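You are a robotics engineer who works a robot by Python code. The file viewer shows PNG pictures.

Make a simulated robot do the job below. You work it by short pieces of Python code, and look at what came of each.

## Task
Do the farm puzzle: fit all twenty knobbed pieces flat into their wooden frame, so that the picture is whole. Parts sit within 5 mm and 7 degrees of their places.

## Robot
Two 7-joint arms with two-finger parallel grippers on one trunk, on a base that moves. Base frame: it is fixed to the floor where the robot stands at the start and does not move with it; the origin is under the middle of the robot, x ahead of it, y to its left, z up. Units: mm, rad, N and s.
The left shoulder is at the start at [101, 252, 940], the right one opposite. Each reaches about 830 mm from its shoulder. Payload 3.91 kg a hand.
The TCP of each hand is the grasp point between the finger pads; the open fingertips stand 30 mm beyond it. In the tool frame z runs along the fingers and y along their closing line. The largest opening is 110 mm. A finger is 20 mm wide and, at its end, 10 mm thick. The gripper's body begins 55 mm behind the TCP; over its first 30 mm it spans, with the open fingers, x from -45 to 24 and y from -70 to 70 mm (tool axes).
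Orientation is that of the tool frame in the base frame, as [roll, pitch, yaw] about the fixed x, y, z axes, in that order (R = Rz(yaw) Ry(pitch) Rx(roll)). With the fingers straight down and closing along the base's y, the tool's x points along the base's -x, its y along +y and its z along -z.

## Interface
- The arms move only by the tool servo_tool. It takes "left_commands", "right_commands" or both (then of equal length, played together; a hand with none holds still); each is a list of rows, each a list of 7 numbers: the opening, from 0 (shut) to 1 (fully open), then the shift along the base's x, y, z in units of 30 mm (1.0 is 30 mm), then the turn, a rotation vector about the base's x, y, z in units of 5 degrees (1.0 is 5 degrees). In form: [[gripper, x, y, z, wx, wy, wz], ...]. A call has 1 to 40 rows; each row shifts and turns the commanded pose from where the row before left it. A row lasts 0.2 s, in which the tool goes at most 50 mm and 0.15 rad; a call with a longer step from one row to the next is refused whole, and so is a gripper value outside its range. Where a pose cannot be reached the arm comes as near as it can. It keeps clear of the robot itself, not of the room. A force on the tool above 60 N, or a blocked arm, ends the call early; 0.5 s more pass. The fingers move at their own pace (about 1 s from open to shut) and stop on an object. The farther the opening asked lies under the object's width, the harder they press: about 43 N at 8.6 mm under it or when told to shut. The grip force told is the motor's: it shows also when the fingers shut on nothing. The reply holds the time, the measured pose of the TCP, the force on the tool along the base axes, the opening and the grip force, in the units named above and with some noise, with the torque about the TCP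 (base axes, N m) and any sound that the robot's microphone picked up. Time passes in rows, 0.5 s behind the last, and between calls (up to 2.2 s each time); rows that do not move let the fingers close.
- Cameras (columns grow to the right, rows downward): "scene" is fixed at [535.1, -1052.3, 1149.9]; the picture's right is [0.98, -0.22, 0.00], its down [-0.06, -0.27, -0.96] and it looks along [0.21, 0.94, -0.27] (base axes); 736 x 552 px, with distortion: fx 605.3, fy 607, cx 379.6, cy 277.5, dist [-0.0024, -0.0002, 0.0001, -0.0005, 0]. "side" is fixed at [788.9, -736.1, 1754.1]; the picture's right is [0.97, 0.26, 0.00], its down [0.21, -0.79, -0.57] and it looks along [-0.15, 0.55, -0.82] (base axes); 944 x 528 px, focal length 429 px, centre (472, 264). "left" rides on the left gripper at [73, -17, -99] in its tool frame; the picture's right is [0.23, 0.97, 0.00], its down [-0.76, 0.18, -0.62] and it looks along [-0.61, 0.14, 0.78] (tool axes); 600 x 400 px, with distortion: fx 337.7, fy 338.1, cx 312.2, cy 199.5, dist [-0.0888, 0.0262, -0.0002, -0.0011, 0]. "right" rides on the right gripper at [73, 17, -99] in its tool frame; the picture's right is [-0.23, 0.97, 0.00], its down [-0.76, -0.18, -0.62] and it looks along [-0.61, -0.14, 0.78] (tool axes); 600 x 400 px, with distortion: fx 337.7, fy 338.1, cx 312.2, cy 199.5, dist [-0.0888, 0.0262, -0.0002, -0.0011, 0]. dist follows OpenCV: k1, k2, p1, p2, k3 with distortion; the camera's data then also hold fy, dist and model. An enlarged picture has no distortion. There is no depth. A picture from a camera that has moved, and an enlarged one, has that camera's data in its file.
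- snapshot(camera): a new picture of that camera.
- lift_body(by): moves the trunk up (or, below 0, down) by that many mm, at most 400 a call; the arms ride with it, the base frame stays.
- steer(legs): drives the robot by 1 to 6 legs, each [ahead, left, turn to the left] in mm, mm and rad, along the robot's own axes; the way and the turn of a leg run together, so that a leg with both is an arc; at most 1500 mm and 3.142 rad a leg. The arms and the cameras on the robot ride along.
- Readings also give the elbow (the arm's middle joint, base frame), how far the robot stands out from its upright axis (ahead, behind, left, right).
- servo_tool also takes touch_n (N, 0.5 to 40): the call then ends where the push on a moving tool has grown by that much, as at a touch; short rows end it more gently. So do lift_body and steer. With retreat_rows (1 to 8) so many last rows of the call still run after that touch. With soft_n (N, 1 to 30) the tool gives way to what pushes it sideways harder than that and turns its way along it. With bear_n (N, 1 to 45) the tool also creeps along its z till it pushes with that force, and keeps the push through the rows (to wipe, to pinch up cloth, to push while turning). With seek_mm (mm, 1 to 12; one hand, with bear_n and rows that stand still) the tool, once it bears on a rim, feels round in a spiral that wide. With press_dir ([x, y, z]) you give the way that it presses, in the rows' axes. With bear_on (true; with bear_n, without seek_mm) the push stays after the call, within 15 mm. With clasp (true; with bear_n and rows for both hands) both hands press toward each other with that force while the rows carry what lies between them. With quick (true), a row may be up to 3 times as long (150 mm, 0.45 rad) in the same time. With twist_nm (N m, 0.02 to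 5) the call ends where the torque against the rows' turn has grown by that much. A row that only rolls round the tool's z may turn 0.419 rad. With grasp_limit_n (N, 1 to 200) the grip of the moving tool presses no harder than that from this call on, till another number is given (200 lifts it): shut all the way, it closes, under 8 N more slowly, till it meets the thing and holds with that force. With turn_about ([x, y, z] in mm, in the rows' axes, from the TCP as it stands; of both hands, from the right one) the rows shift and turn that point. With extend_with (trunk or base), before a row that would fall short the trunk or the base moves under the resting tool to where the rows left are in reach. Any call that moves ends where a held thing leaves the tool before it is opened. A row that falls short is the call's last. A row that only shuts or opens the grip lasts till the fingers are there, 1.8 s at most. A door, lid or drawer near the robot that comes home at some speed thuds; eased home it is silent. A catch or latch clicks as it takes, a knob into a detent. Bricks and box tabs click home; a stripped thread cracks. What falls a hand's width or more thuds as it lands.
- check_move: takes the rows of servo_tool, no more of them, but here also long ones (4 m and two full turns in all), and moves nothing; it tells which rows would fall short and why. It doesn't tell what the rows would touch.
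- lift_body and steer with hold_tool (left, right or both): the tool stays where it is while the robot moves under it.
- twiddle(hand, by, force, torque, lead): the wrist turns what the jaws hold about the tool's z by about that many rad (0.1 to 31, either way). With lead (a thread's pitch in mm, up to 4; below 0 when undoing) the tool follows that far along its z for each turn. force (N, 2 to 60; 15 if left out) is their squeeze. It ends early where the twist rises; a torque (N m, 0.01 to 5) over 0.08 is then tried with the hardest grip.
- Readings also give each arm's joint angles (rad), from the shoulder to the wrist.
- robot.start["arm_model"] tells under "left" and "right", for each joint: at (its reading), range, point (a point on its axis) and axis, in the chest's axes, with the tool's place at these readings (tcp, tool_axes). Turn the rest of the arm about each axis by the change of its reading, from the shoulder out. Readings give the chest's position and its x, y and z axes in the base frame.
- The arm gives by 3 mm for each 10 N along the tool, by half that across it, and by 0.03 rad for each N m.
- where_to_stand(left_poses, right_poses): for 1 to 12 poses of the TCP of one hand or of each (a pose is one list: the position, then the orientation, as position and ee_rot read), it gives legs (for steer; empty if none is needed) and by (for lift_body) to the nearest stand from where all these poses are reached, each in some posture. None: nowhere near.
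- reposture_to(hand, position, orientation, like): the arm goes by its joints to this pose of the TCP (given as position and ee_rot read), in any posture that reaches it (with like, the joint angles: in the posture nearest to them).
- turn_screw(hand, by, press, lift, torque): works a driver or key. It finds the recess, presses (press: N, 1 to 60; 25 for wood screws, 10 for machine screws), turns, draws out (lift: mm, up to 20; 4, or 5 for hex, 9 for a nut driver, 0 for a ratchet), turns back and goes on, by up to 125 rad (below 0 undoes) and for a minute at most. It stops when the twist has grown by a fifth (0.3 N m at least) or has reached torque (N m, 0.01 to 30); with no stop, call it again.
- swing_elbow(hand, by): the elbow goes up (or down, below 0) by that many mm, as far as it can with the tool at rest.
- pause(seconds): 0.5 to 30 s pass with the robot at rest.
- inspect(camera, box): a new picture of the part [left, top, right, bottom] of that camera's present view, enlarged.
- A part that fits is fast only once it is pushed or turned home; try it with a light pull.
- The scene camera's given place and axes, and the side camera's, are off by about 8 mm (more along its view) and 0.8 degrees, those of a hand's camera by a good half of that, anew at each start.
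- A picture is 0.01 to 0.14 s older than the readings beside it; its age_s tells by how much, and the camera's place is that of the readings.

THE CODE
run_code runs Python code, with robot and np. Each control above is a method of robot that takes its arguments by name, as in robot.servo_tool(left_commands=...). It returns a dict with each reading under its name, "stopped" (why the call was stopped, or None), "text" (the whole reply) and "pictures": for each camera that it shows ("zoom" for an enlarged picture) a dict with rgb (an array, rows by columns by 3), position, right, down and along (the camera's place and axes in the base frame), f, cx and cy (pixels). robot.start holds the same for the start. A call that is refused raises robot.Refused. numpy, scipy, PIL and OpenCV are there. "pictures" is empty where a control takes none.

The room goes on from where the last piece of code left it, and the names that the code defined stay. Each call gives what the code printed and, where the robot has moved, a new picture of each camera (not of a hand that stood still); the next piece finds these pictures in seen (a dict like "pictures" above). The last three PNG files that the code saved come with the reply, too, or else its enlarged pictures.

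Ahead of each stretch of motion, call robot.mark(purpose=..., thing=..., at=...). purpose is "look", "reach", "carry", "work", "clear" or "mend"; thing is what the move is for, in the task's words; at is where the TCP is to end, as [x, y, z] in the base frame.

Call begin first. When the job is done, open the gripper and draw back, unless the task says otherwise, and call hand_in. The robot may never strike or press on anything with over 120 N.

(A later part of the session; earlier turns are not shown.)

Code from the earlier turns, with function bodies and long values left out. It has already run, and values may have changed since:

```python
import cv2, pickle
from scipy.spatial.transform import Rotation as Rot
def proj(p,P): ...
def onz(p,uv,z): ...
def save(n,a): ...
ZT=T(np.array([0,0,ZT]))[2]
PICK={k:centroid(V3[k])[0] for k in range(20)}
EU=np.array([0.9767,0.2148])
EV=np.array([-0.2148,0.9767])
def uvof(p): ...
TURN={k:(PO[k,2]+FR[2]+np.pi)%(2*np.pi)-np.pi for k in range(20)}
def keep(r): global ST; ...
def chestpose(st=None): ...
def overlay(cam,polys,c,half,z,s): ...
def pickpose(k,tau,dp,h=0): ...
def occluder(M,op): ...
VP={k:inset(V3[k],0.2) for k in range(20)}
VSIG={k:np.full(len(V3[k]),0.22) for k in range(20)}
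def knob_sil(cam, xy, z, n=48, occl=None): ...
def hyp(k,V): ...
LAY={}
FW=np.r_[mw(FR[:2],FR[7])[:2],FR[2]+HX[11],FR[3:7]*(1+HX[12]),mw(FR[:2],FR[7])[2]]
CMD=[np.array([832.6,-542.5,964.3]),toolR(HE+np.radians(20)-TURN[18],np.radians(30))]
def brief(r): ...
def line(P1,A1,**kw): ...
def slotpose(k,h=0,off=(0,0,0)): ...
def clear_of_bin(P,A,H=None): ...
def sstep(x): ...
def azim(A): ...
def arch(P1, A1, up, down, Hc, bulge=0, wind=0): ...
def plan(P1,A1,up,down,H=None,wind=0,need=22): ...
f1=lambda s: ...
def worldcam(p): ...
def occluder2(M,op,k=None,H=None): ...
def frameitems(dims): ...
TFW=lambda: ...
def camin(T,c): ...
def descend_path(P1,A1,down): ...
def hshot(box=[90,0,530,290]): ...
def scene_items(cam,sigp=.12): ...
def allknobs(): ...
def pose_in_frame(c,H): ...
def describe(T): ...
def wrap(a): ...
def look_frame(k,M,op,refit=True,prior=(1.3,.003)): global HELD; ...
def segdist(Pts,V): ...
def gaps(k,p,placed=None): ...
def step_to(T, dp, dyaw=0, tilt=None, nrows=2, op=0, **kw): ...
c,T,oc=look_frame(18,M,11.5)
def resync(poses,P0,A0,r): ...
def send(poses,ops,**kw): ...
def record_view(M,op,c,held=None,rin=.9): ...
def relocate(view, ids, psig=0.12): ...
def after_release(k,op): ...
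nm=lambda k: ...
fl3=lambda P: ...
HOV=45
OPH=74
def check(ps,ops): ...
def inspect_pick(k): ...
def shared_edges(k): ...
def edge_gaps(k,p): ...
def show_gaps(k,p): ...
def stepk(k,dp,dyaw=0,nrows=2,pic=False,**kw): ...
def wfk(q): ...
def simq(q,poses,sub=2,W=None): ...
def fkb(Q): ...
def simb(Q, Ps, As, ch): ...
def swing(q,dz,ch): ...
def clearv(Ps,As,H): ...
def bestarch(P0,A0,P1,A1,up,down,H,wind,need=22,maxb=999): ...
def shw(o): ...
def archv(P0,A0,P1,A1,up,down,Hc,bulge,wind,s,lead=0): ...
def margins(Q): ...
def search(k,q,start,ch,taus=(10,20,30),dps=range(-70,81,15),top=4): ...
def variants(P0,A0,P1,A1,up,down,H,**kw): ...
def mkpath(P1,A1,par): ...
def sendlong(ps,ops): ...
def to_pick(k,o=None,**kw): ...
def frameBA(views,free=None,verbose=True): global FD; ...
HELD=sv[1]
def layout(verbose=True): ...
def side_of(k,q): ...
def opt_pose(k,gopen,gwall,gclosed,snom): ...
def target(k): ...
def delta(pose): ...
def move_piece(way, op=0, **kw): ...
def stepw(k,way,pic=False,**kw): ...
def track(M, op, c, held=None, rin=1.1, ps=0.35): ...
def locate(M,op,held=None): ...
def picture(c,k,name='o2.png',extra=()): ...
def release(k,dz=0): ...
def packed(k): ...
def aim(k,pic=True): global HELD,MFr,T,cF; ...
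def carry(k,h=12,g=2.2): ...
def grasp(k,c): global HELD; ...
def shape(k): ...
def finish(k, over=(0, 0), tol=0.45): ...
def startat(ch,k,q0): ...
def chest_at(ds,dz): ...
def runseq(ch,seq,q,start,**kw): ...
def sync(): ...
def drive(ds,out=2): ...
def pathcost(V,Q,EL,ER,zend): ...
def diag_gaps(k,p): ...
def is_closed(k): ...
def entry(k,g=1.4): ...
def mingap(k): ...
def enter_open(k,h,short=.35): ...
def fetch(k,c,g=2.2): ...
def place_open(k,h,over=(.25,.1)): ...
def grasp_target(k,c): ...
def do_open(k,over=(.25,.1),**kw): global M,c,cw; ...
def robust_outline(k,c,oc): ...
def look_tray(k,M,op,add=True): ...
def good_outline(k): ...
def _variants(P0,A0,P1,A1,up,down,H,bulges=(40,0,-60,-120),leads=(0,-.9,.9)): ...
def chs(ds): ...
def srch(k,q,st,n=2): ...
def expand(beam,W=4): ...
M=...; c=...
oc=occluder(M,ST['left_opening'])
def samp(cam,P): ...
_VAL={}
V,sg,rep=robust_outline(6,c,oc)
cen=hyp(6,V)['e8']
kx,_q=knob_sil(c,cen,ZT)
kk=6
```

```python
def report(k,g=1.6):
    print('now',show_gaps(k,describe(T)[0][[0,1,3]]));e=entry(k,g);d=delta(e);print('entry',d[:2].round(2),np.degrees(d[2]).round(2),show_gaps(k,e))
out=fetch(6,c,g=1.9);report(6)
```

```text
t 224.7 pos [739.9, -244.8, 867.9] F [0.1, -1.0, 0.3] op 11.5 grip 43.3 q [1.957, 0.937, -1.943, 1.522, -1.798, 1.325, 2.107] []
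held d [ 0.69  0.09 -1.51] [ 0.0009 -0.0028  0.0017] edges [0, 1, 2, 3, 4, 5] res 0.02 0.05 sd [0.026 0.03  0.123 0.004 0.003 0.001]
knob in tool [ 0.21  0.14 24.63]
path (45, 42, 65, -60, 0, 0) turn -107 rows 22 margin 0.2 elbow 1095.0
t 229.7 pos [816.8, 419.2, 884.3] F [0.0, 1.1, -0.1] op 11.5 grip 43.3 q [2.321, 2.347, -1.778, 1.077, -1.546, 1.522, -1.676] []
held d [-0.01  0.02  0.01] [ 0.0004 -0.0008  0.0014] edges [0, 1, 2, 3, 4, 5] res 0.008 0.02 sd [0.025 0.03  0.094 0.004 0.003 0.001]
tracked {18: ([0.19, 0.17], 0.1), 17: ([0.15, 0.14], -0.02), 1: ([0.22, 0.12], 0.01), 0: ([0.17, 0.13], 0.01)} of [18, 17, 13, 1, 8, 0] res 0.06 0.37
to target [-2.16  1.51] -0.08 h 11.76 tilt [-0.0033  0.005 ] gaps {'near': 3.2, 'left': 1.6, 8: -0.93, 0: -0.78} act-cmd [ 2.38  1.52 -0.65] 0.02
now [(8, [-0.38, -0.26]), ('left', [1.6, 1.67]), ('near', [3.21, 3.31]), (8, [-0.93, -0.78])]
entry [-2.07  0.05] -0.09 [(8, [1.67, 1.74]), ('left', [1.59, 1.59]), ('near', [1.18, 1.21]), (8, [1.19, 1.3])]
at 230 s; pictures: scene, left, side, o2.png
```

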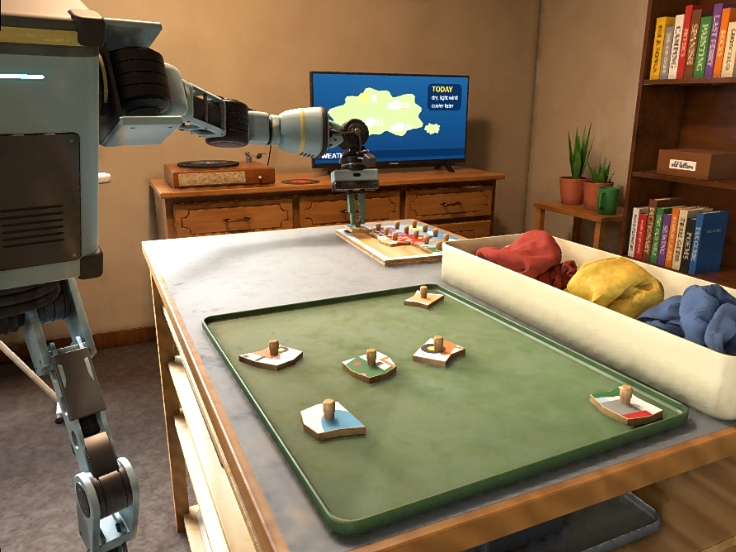

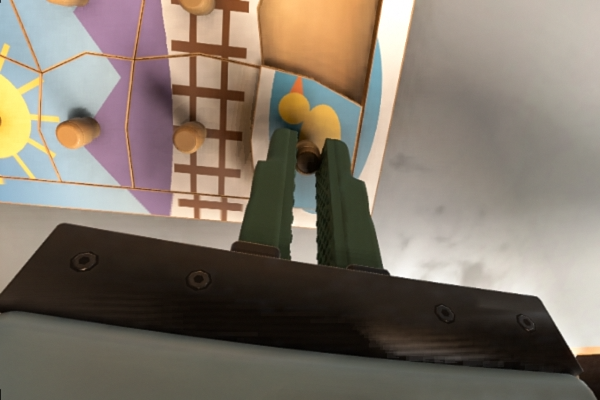

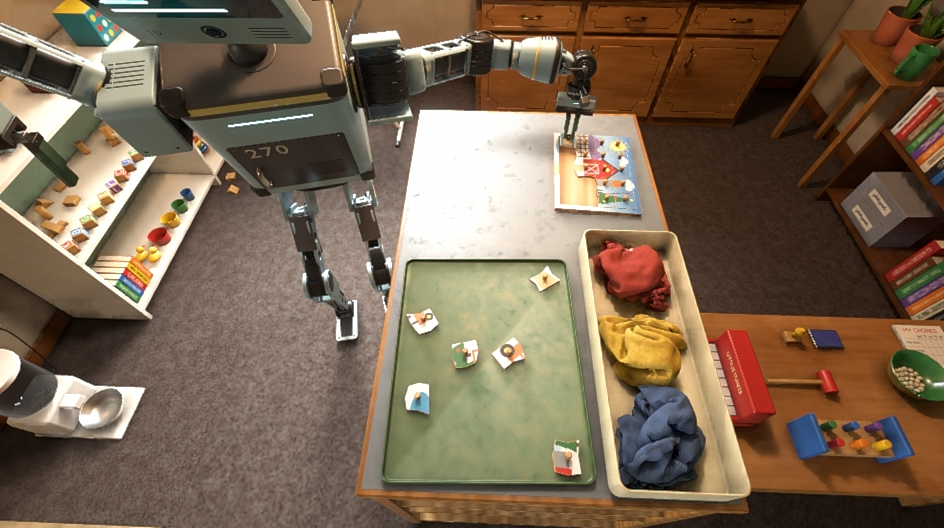

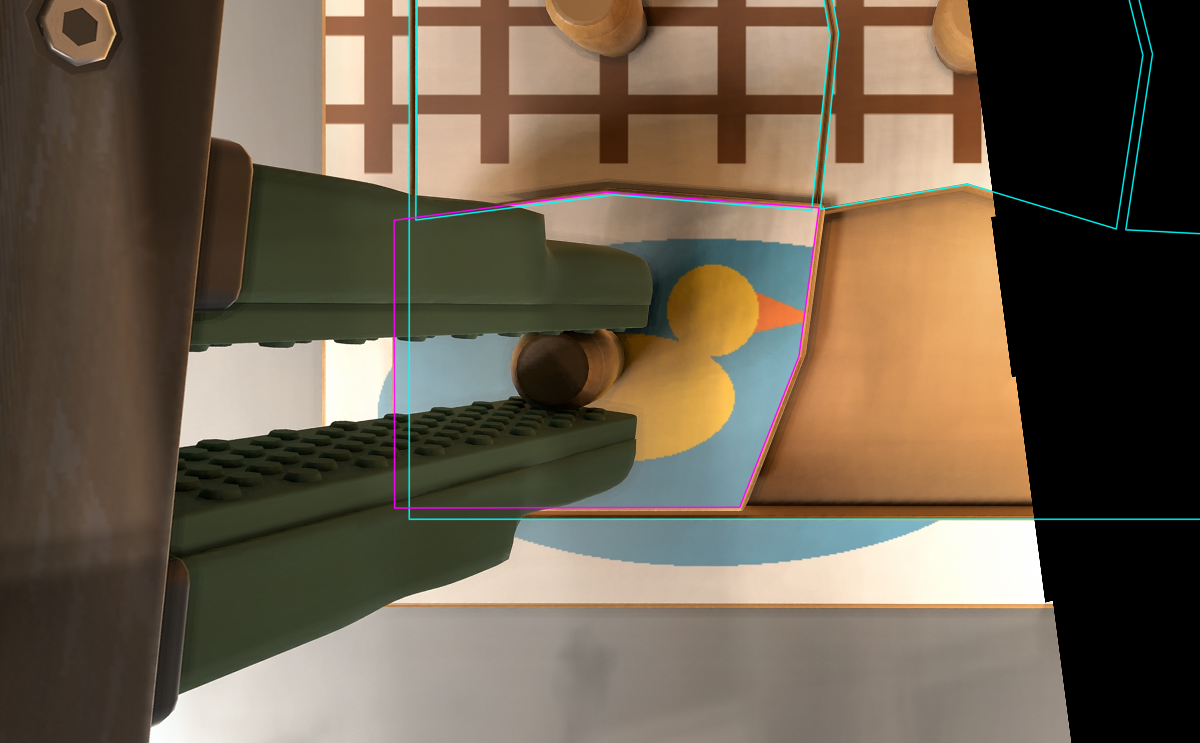

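```python
BIAS=np.array([1.1,.9,0]);ZB=np.array([-1.25,-1.3,.4])
out=stepw(6,[((-.6,0,-1.0),0),((-1.05,.1,-1.9),np.radians(-.08))],touch_n=5);report(6)
```

```text
t 230.4 pos [814.5, 417.9, 881.9] F [0.0, 0.5, -0.1] op 11.6 grip 42.5 q [2.323, 2.353, -1.784, 1.079, -1.546, 1.517, -1.676] []
held d [0. 0. 0.] [ 0.0003 -0.0004  0.0011] edges [0, 1, 2, 3, 4, 5] res 0.007 0.01 sd [0.025 0.03  0.094 0.004 0.003 0.001]
tracked {} of [18, 17, 13, 1, 8, 0] res 0.059 0.38
to target [-1.01  1.04] -0.19 h 9.46 tilt [-0.0034  0.0066] gaps {'near': 2.01, 'left': 1.09, 8: 0.22, 0: 0.38} act-cmd [ 2.29  1.9  -1.05] 0.14
cmd [-1.05  0.1  -1.9 ] -0.08 act [-1.14  0.47 -2.3 ] 0.11
now [(8, [0.71, 0.88]), ('left', [1.1, 1.24]), ('near', [2.02, 2.21]), (8, [0.23, 0.43])]
entry [-0.92 -0.43] -0.2 [(8, [1.69, 1.75]), ('left', [1.59, 1.59]), ('near', [1.2, 1.23]), (8, [1.22, 1.31])]
at 230 s; pictures: scene, side, 3702_zoom.png, 3703_zoom.png, 3704_zoom.png
```

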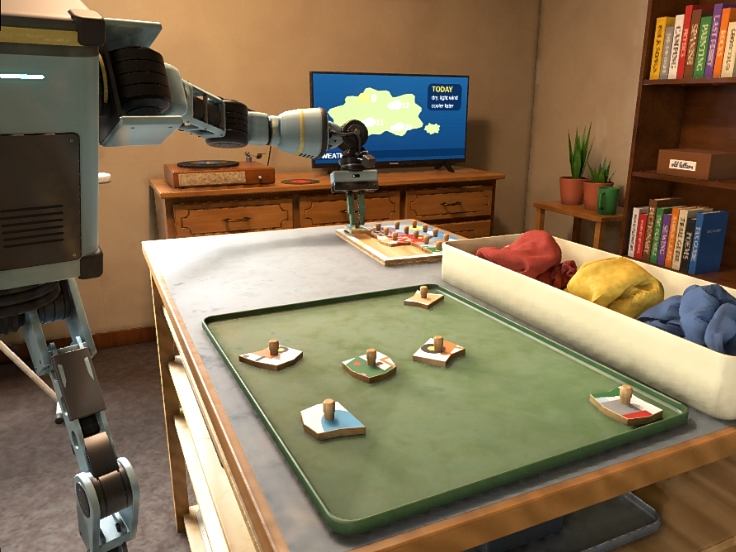

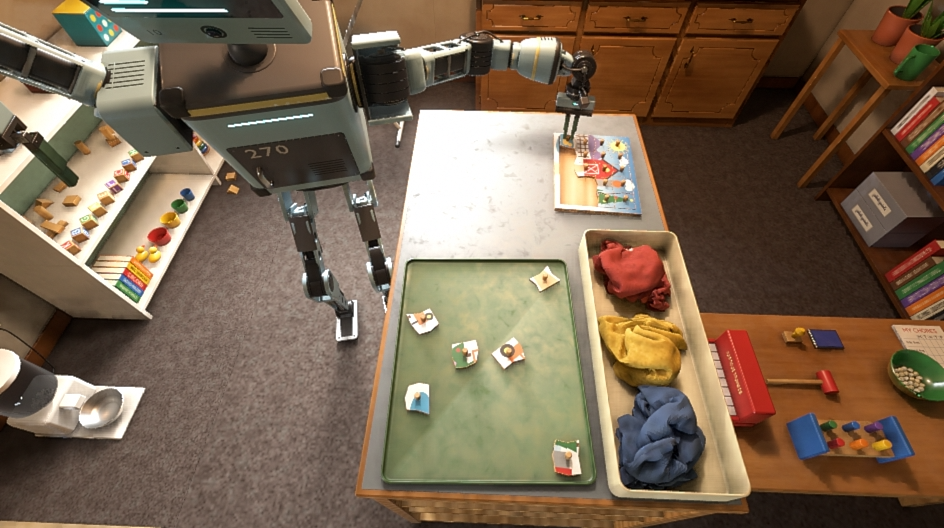

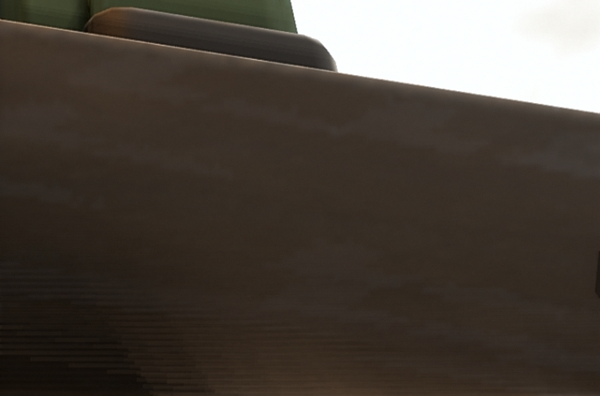

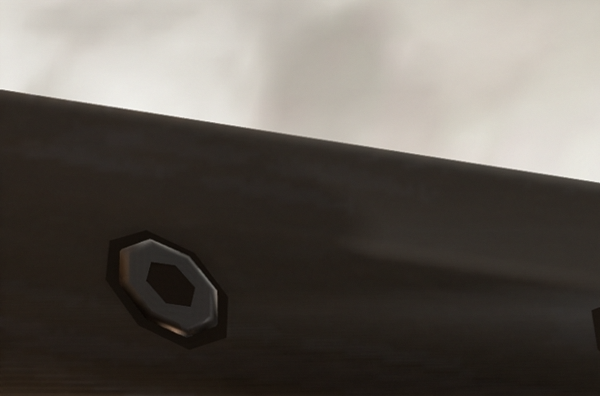

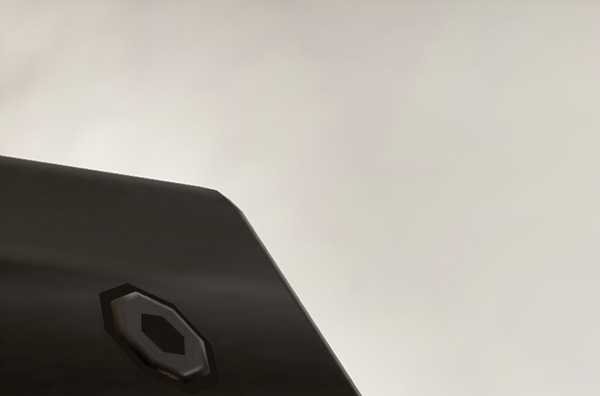

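```python
h=out[1];y_=np.radians(-.15)
out=stepw(6,[((-.55,-.1,9.0-h),y_*.6),((-.55,-.1,6.3-h),y_),((-.55,.3,4-h),y_),((-.5,.7,2.3-h),y_)],touch_n=5);report(6)
if out[1]<5: cw=finish(6,over=(0,.2))
```

```text
t 231.6 pos [814.4, 417.9, 874.1] F [-0.4, 0.1, -0.4] op 11.4 grip 43.2 q [2.334, 2.356, -1.803, 1.077, -1.548, 1.504, -1.679] []
held d [-0.  0.  0.] [ 0.0003 -0.0002  0.0003] edges [0, 1, 2, 3, 4, 5] res 0.006 0.01 sd [0.025 0.029 0.094 0.004 0.003 0.001]
tracked {} of [18, 13, 1, 8, 0] res 0.045 0.25
to target [-0.26  1.84] -0.22 h 2.5 tilt [-0.003   0.0067] gaps {'near': 1.24, 'left': 1.87, 8: 1.04, 0: 1.14} act-cmd [ 2.04  0.4  -0.86] 0.31
cmd [-0.5   0.7  -7.16] -0.15 act [-0.75 -0.8  -6.96] 0.03
now [(8, [1.63, 1.76]), ('left', [1.88, 2.05]), ('near', [1.26, 1.48]), (8, [1.04, 1.21])]
entry [-0.11  0.37] -0.22 [(8, [1.71, 1.72]), ('left', [1.59, 1.59]), ('near', [1.25, 1.28]), (8, [1.31, 1.36])]
t 232.5 pos [813.2, 419.5, 872.9] F [0.4, 0.3, -0.2] op 11.4 grip 42.9 q [2.36, 2.358, -1.798, 1.065, -1.576, 1.518, -1.696] []
held d [0. 0. 0.] [ 0.0002 -0.0002  0.0003] edges [0, 1, 2, 3, 4, 5] res 0.006 0.01 sd [0.025 0.029 0.094 0.004 0.003 0.001]
tracked {} of [18, 13, 1, 8, 0] res 0.055 0.42
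to target [ 0.55 -0.17] 0.24 h 0.32 tilt [-0.002   0.0085] gaps {'near': 0.5, 'left': -0.14, 8: 2.13, 0: 2.43} act-cmd [ 1.44  0.78 -0.48] 0.04
cmd [-0.2   1.63 -2.55] -0.22 act [-0.8   2.01 -2.17] -0.46
t 233.1 pos [813.2, 419.6, 872.8] F [-0.7, -0.2, -0.2] op 26.5 grip 0.0 q [2.36, 2.358, -1.798, 1.065, -1.576, 1.518, -1.696] []
tracked {1: ([0.16, -0.02], 0.06), 0: ([0.16, -0.07], 0.05), 6: ([0.07, -0.16], 0.12)} of [18, 13, 1, 8, 0, 6] res 0.054 0.37
released 6 off nominal [0.33 0.24] -0.13 [(8, [2.3, 2.25]), ('left', [0.15, 0.08]), ('near', [0.68, 0.62]), (8, [2.28, 2.26])]
at 233 s; pictures: scene, left, side, o3.png
```

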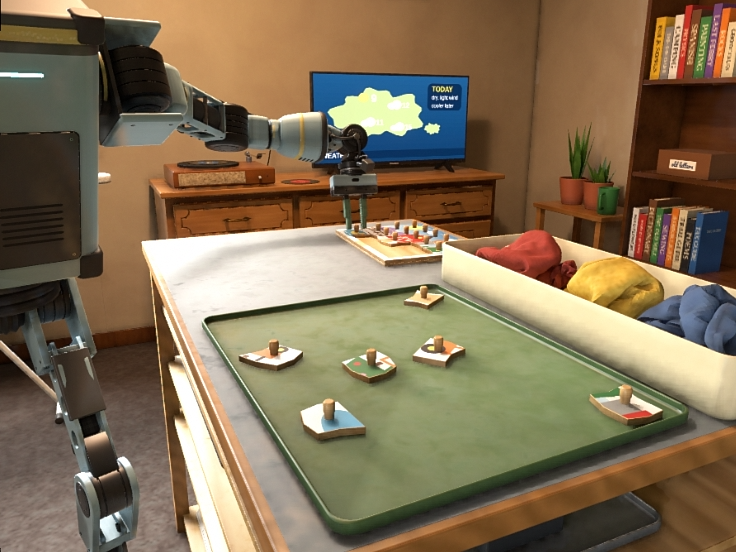

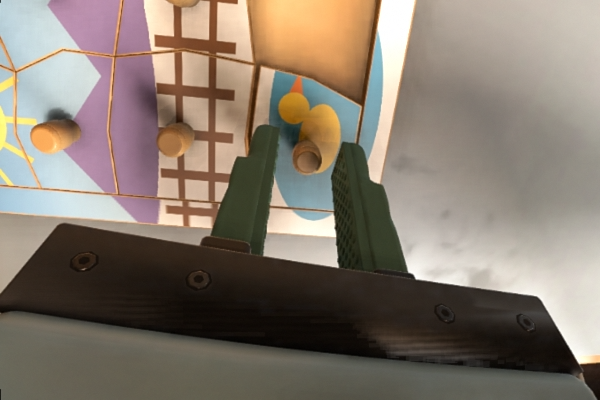

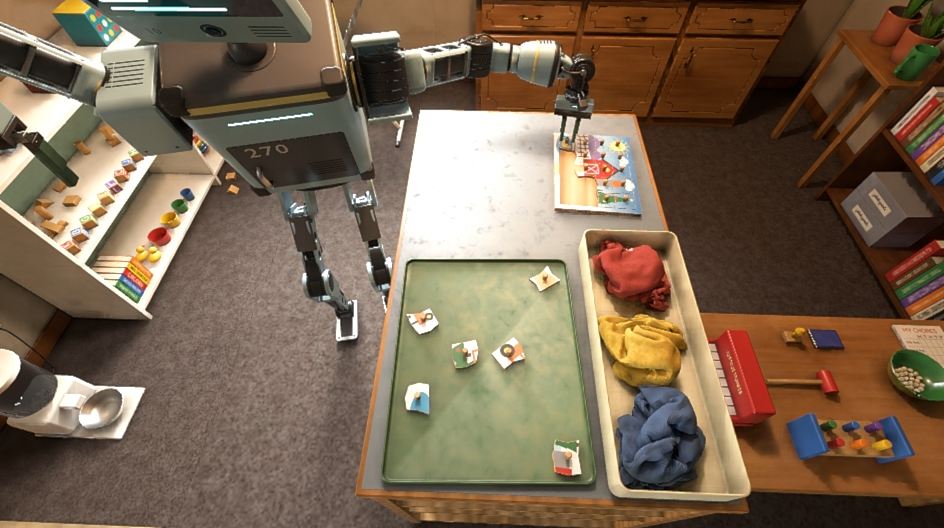

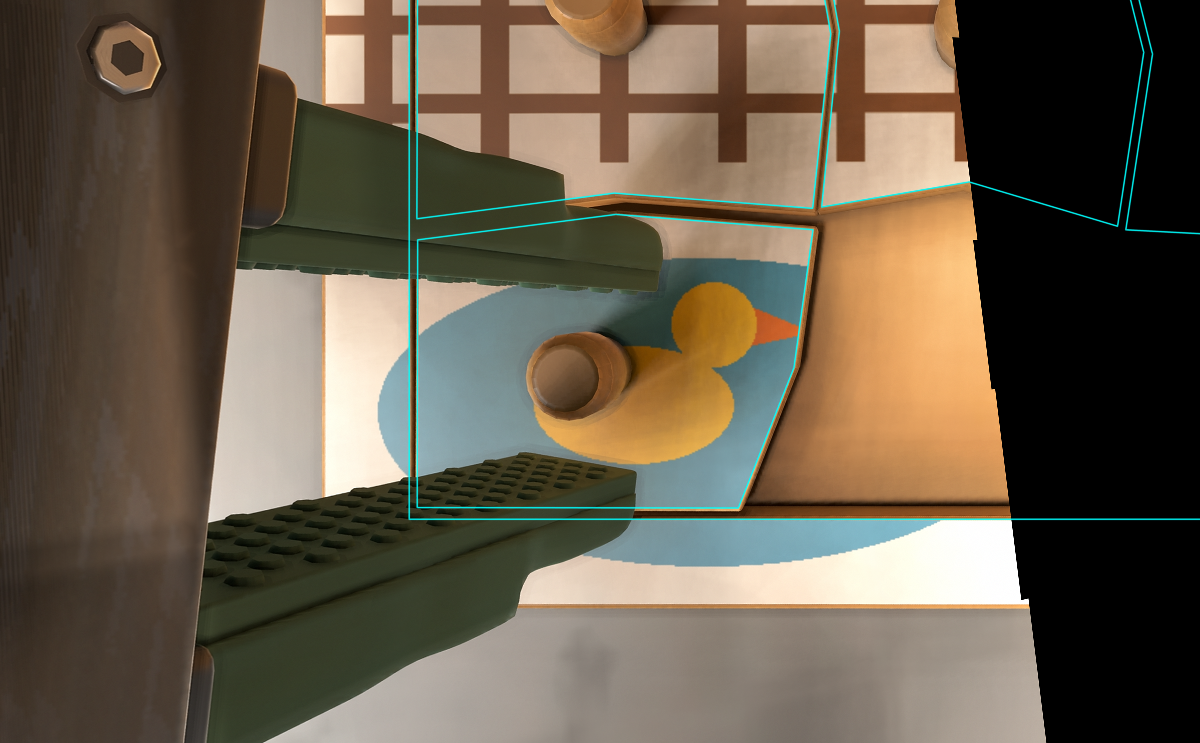

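```python
print({k_:v for k_,v in ST.items() if k_ not in('pictures','text')})
for key in ST:
    if key.startswith('right') and ('position' in key or 'elbow' in key): print(key,uvof(np.array(ST[key][:2])).round(),ST[key][2])
p=robot.snapshot(camera='side')['pictures']['side']
for px,zs in(((143,388),(0,400,750)),((115,440),(0,400,750)),((50,352),(400,750,1050)),((150,318),(0,)),((345,338),(0,))):
    print(px,[(z,uvof(onz(p,np.array([px],float),z)[0,:2]).round().tolist()) for z in zs])
z1=robot.inspect(camera='side',box=[0,100,420,528])
z2=robot.snapshot(camera='right')
save('o1.png',z1['pictures']['zoom']['rgb']);save('o2.png',z2['pictures']['right']['rgb'])
```

```text
{'stopped': None, 'clock': 233.1, 'left_position': [813.2, 419.6, 872.8], 'left_ee_rot': [-3.14, -0.267, -1.534], 'left_ft_force': [-0.7, -0.2, -0.2], 'left_mean force': [-0.22, 0.19, -0.24], 'left_wrist_torque': [-0.01, 0.0, 0.0], 'left_opening': 26.5, 'left_grip_force': 0.0, 'left_joint angles': [2.36, 2.358, -1.798, 1.065, -1.576, 1.518, -1.696], 'left_elbow': [516.1, 399.6, 1088.7], 'right_position': [41.2, -452.2, 1317.1], 'right_ee_rot': [3.141, -0.001, 2.036], 'right_ft_force': [0.2, 0.5, 0.1], 'right_mean force': [-0.17, 0.0, 0.0], 'right_wrist_torque': [-0.02, 0.0, -0.03], 'right_opening': 110.0, 'right_grip_force': 0.1, 'right_joint angles': [0.161, 2.477, 0.675, 1.635, 2.473, -1.719, 0.569], 'right_elbow': [-210.5, -285.9, 1436.1], "left joints allow a turn about the tool's z of": [1.222, -4.712], 'trunk travel left (down, up)': [-436.0, 78.0], 'robot x, y, heading': [122.7, 41.3, -1.103], 'stands out': [453.0, 280.0, 858.0, 524.0], 'chest position': [140.0, 10.1, 1185.8], 'chest axes': [[0.4165, -0.825, -0.3819], [0.8927, 0.4506, 0.0], [0.1721, -0.3409, 0.9242]], 'stops so far': 1}
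right_position [-454. -451.] 1317.1
right_elbow [-664. -234.] 1436.1
(143, 388) [(0, [-1172.0, -355.0]), (400, [-856.0, -476.0]), (750, [-579.0, -583.0])]
(115, 440) [(0, [-1183.0, -559.0]), (400, [-864.0, -634.0]), (750, [-585.0, -700.0])]
(50, 352) [(400, [-1227.0, -369.0]), (750, [-854.0, -503.0]), (1050, [-535.0, -618.0])]
(150, 318) [(0, [-1295.0, -35.0])]
(345, 338) [(0, [-383.0, -96.0])]
at 233 s; pictures: o1.png, o2.png
```

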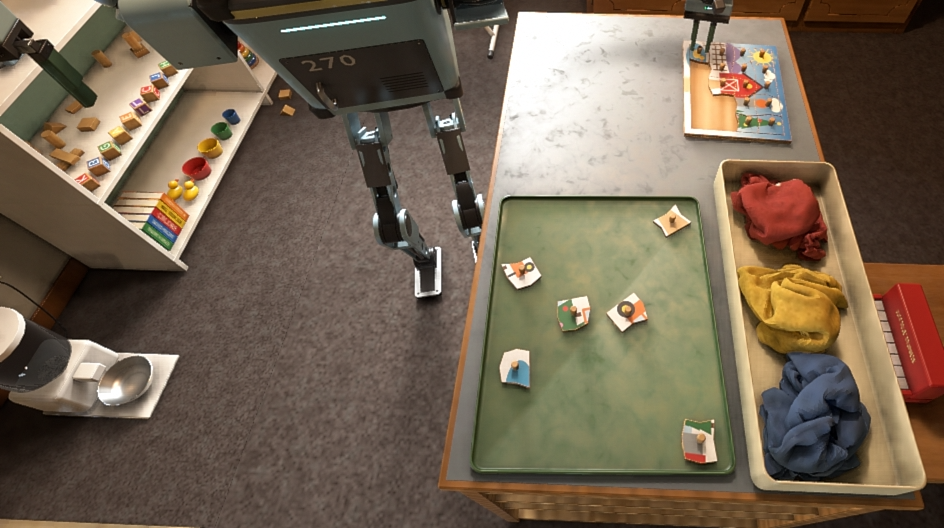

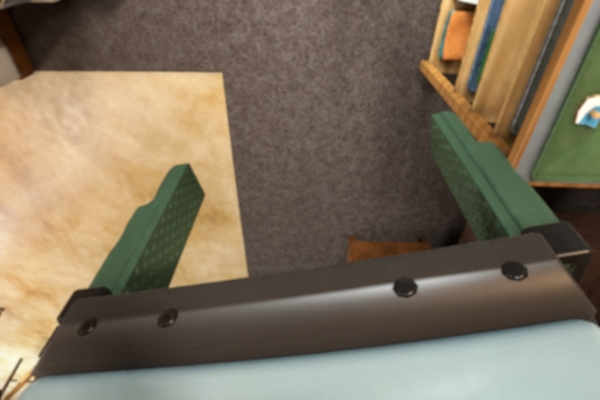

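```python
pr=z2['pictures']['right']
for z in(0,400,600,750,900):
    print(z,'right cam corner',uvof(onz(pr,np.array([[222.,72]]),z)[0,:2]).round(),'edge',uvof(onz(pr,np.array([[35.,72]]),z)[0,:2]).round(),uvof(onz(pr,np.array([[247.,275]]),z)[0,:2]).round(),'| side',uvof(onz(p,np.array([[5.,519]]),z)[0,:2]).round(),uvof(onz(p,np.array([[170.,527]]),z)[0,:2]).round(),'| brown',uvof(onz(pr,np.array([[350.,240]]),z)[0,:2]).round(),uvof(onz(pr,np.array([[428.,243]]),z)[0,:2]).round())
print('table corner',uvof(onz(pr,np.array([[535.,186]]),826)[0,:2]).round())
```

```text
0 right cam corner [-824. -831.] edge [-1642.  -826.] [ -850. -2149.] | side [-1434.  -834.] [-842. -833.] | brown [ -203. -1808.] [  275. -1827.]
400 right cam corner [-720. -702.] edge [-1307.  -699.] [ -739. -1647.] | side [-1058.  -846.] [-601. -846.] | brown [ -274. -1403.] [   69. -1417.]
600 right cam corner [-668. -638.] edge [-1139.  -635.] [ -683. -1397.] | side [-870. -853.] [-481. -852.] | brown [ -310. -1200.] [  -34. -1211.]
750 right cam corner [-629. -589.] edge [-1014.  -587.] [ -641. -1209.] | side [-729. -857.] [-390. -857.] | brown [ -337. -1048.] [ -112. -1058.]
900 right cam corner [-590. -541.] edge [-888. -539.] [ -599. -1021.] | side [-588. -862.] [-300. -862.] | brown [-363. -897.] [-189. -904.]
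table corner [  54. -796.]
at 233 s; pictures: none, as the robot has not moved
```

```python
k=19;TURN[k]=wrap(LAY['PO'][k][2]+FW[2]);DS=-280
Ph,B=pickpose(19,0,0,HOV);Ppre=Ph+np.r_[-DS*EV-22*EU,48]
print(uvof(Ppre[:2]).round(),Ppre[2],clearv(Ppre[None],B[None],None))
V_=variants(CMD[0],CMD[1],Ppre,B,36,0.01,None)
for v in V_: v['Ps']=np.vstack([v['Ps'],Ph-np.r_[DS*EV,HOV]]);v['As']=np.vstack([v['As'],B[None]])
Q,EL,ER=simb(np.tile(np.array(ST['left_joint angles'],float),(len(V_),1)),np.array([v['Ps'] for v in V_]),np.array([v['As'] for v in V_]),chestpose());cst,mg=pathcost(V_,Q,EL,ER,1090)
for i in np.argsort(cst)[:4]: print(V_[i]['par'],V_[i]['lead'],V_[i]['da'],cst[i].round(2),mg[i].round(2),EL[i,-1].round(),Q[i,-1].round(2))
v=V_[int(cst.argmin())];ps,ss=mkpath(Ppre,B,v['par']+(v['lead'],));o0=ST['left_opening'];ops=o0+(OPH-o0)*sstep((ss-.2)/.4)
print(check(ps+[(Ph-np.r_[DS*EV,0],B),(Ph-np.r_[DS*EV,HOV+3],B)],list(ops)+[OPH,30]),clearv(np.array([p_[0] for p_ in ps]),np.array([p_[1] for p_ in ps]),None).round())
```

```text
[ 378. -431.] 961.8903262634885 [73.15791479]
(36, 0.01, 15, 0, 0) 0 -81 1.24 [0.64 0.2  0.52 0.33 1.29 0.42 1.01] [ 679.  -24. 1148.] [ 1.89  0.77 -1.99  0.68 -1.23  1.24 -1.99]
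(36, 0.01, 65, -60, 0) 0 -81 1.27 [0.64 0.2  0.74 0.33 1.29 0.34 1.03] [ 680.  -20. 1138.] [ 1.83  0.79 -1.81  0.68 -1.36  1.29 -1.98]
(36, 0.01, 15, 0, 0) 0.9 -81 1.28 [0.64 0.2  0.53 0.33 1.29 0.38 1.01] [ 679.  -24. 1148.] [ 1.89  0.77 -1.98  0.68 -1.23  1.25 -1.99]
(36, 0.01, 15, 40, 0) 0.9 -81 1.29 [0.64 0.19 0.54 0.33 1.29 0.37 1.01] [ 679.  -23. 1147.] [ 1.89  0.78 -1.97  0.68 -1.24  1.25 -1.99]
path (36, 0.01, 15, 0, 0, 0) turn -81 rows 18 margin 0.2 elbow 1092.0
True [366. 371. 351. 309. 270. 222. 175. 128.  83.  42.  26.  31.  38.  46.  56.  65.  74.  73.]
at 233 s; pictures: scene, side
```

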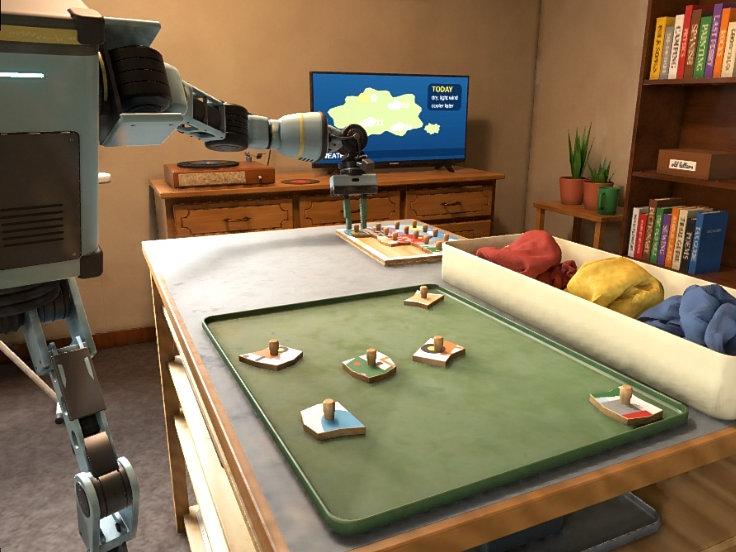

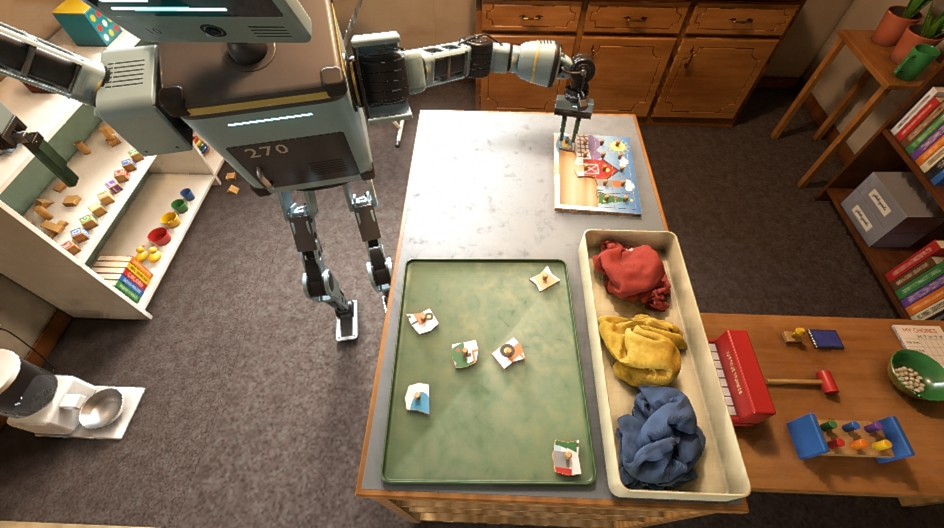

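```python
DS=-300;Ppre=Ph+np.r_[-DS*EV-22*EU,48]
ps,ss=mkpath(Ppre,B,(36,.01,30,30,0,.9));ops=o0+(OPH-o0)*sstep((ss-.2)/.4)
print(clearv(np.array([p_[0] for p_ in ps]),np.array([p_[1] for p_ in ps]),None).min())
robot.mark(purpose='reach',thing=nm(19),at=fl3(pickpose(19,0,0)[0]))
r=sendlong(ps,ops);brief(r)
if r['stopped'] is None:
    r=drive(DS);print(uvof(CMD[0][:2]).round(),CMD[0][2].round(),(Ph-CMD[0]).round(1),Rot.from_matrix(B@CMD[1].T).as_rotvec().round(3))
```

```text
path (36, 0.01, 30, 30, 0, 0.9) turn -81 rows 19 margin 0.2 elbow 1092.0
58.71570649436791
t 237.3 pos [845.6, -234.5, 960.7] F [-0.3, 0.7, 0.2] op 74.3 grip 0.1 q [2.091, 0.972, -1.894, 1.061, -1.391, 1.412, -1.785] []
t 239.9 pos [906.5, -525.0, 960.7] F [-0.5, 0.7, -0.3] op 74.3 grip 0.1 q [2.093, 0.972, -1.895, 1.061, -1.396, 1.417, -1.782] []
axis [-265. -287.] [190.6, -252.1, -1.101] shoulder [ -12. -274.] None
[ 375. -708.] 961.0 [ 24.5   2.4 -47.1] [ 0.    -0.003  0.004]
at 240 s; pictures: scene, right, left, side
```

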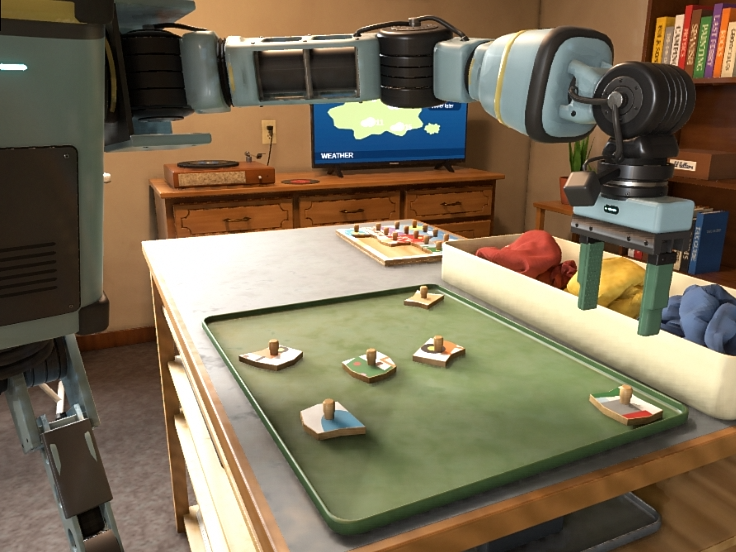

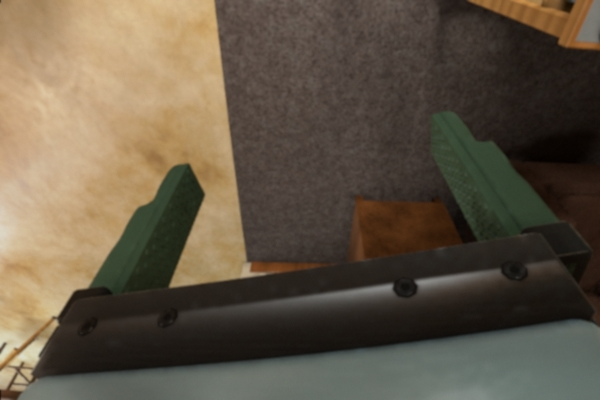

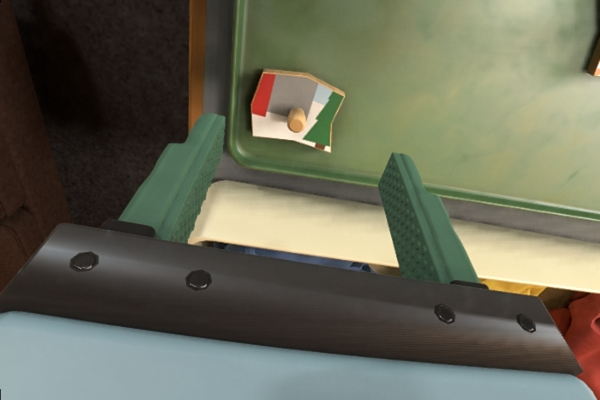

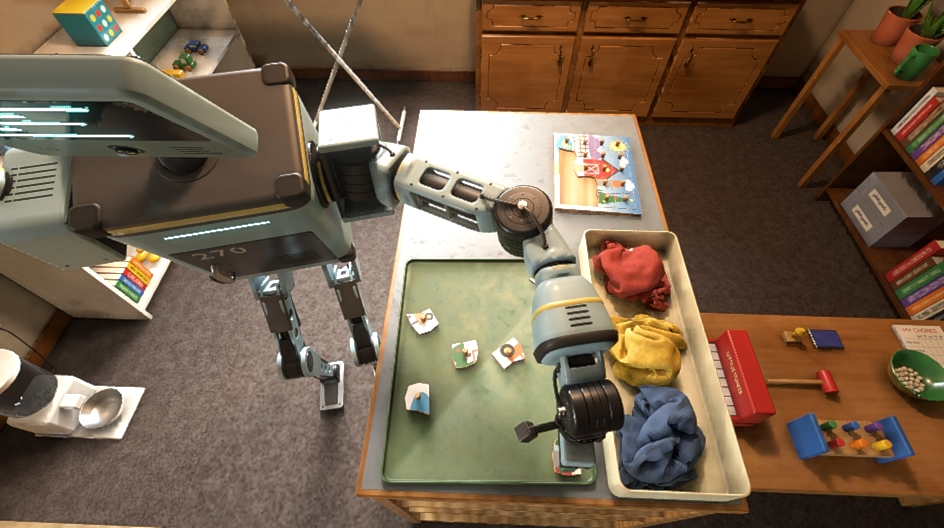

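```python
ps=line(Ph,B,vmax=20,ramp=1.6);print(len(ps),clearv(np.array([p_[0] for p_ in ps]),np.array([p_[1] for p_ in ps]),None).round())
if check(ps,[OPH]*len(ps)):
    r=send(ps,[OPH]*len(ps));brief(r)
    M,c=inspect_pick(19);print(good_outline(19));layout()
```

```text
4 [68. 55. 46. 42.]
t 241.2 pos [932.0, -524.9, 913.0] F [-0.5, 0.7, 0.7] op 74.3 grip 0.1 q [1.967, 0.902, -1.878, 0.859, -1.363, 1.344, -1.915] []
pnp [ 0.25 -1.   -0.77] [-0.0032  0.0003 -0.0013] 8 0.043 knob moved [-0.09  0.08] seen-model [-0.38 -0.1 ] [(26, 0.04, 0.01), (34, 0.03, -0.01), (34, -0.01, 0.04), (28, 0.09, 0.05), (27, -0.07, 0.01), (36, 0.06, 0.03), (33, 0.02, 0.05), (27, 0.01, 0.04)]
cam-cmd [-0.01 -0.08 -0.11] [ 0.0007  0.0035 -0.0042] seen-cmd [ 0.25 -1.51 -0.99] [-0.0025  0.0038 -0.0055]
True
layout W,H,inset [211.813 299.334   1.018] bias -0.037 rms 0.78
at 241 s; pictures: scene, left, side, o1.png
```

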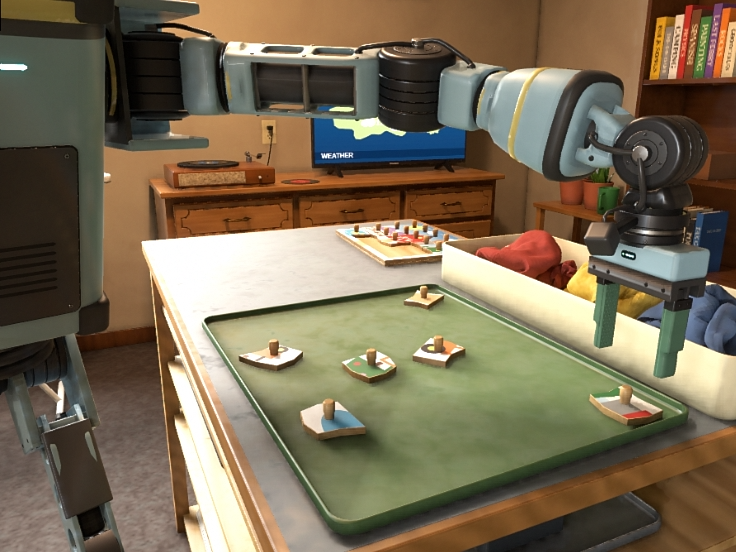

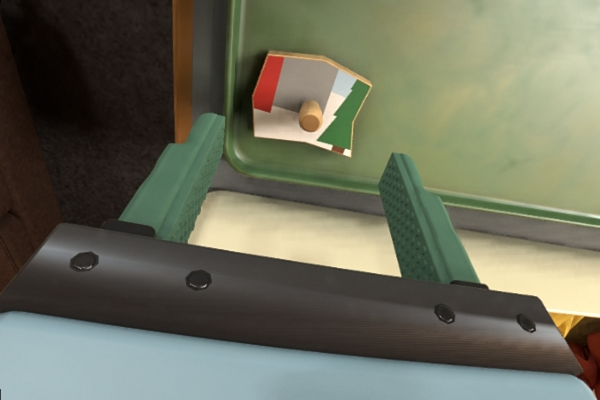

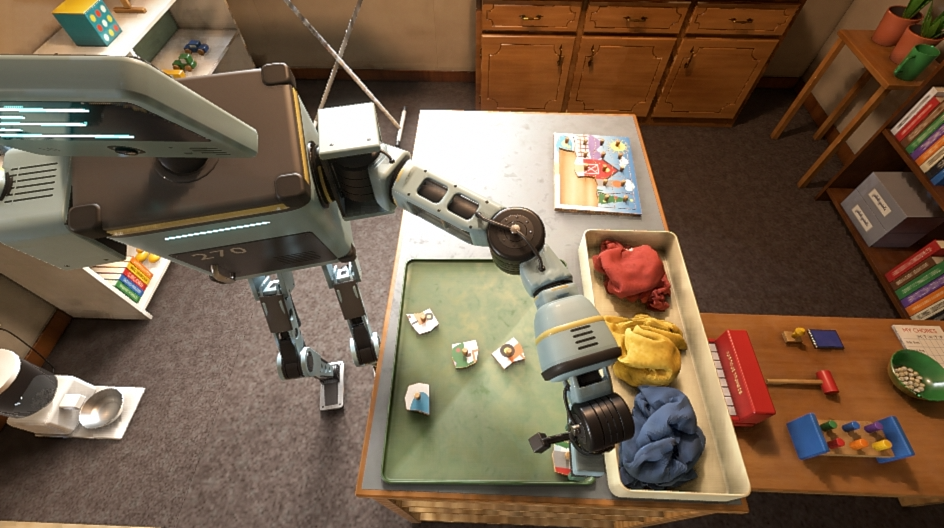

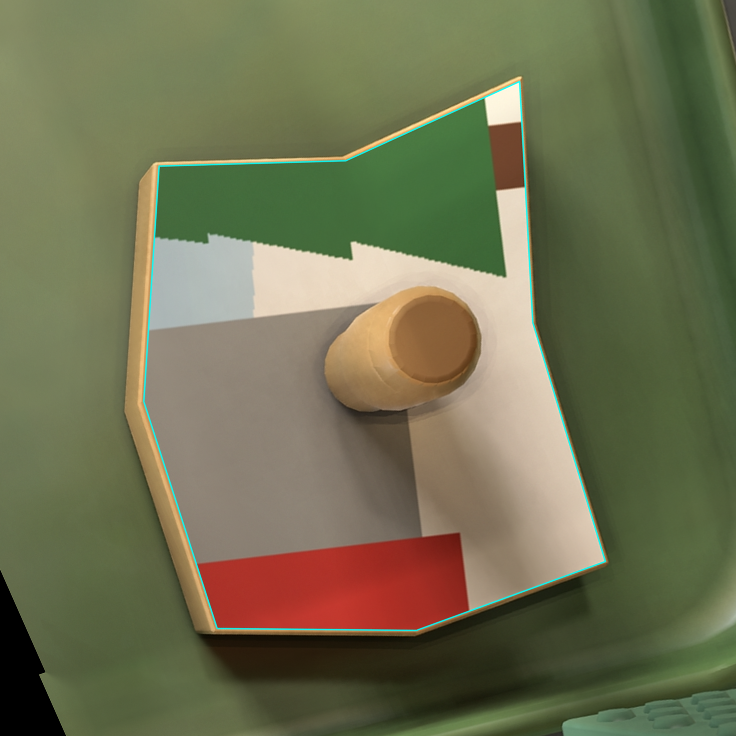

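```python
if grasp(19,c):
    layout(False)
    robot.mark(purpose='carry',thing=nm(19),at=fl3((slotpose(19,0)@np.linalg.inv(HELD))[:3,3]))
    P0=CMD[0].copy();A0=CMD[1].copy()
    ps=[(P0+np.r_[-EU*du+EV*dv,dz],A0) for du,dv,dz in((0,0,5),(0,0,18),(3,2,38),(10,7,58),(19,14,73),(25,20,80))]
    if check(ps,[0]*len(ps)):
        r=send(ps,[0]*len(ps));brief(r)
        if r['stopped'] is None and r['left_opening']>10:
            r=drive(285,out=0);print(uvof(CMD[0][:2]).round(),CMD[0][2].round())
```

```text
t 243.3 pos [931.8, -523.3, 870.9] F [-0.6, -0.1, 1.0] op 11.4 grip 43.1 q [1.876, 0.88, -1.868, 0.819, -1.358, 1.265, -1.927] []
held d [-0.07 -0.08 -1.17] [-0.0006  0.0039 -0.0264] edges [0, 1, 2, 3, 4, 6] res 0.017 0.04 sd [0.049 0.024 0.103 0.003 0.003 0.001]
knob in tool [ 0.02 -0.07 24.17]
t 245.0 pos [902.5, -507.3, 947.8] F [-0.2, -0.5, 0.7] op 11.9 grip 43.0 q [2.098, 1.037, -1.916, 1.161, -1.415, 1.384, -1.744] []
t 247.3 pos [842.7, -227.4, 950.2] F [0.4, 0.4, -0.3] op 11.9 grip 43.0 q [2.098, 1.037, -1.916, 1.159, -1.415, 1.384, -1.744] []
axis [-267.   -3.] [127.3, 24.5, -1.102] shoulder [-10.  11.] None
[ 378. -403.] 950.0
at 247 s; pictures: scene, right, left, side, 3895_zoom.png, 3896_zoom.png, 3897_zoom.png
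```

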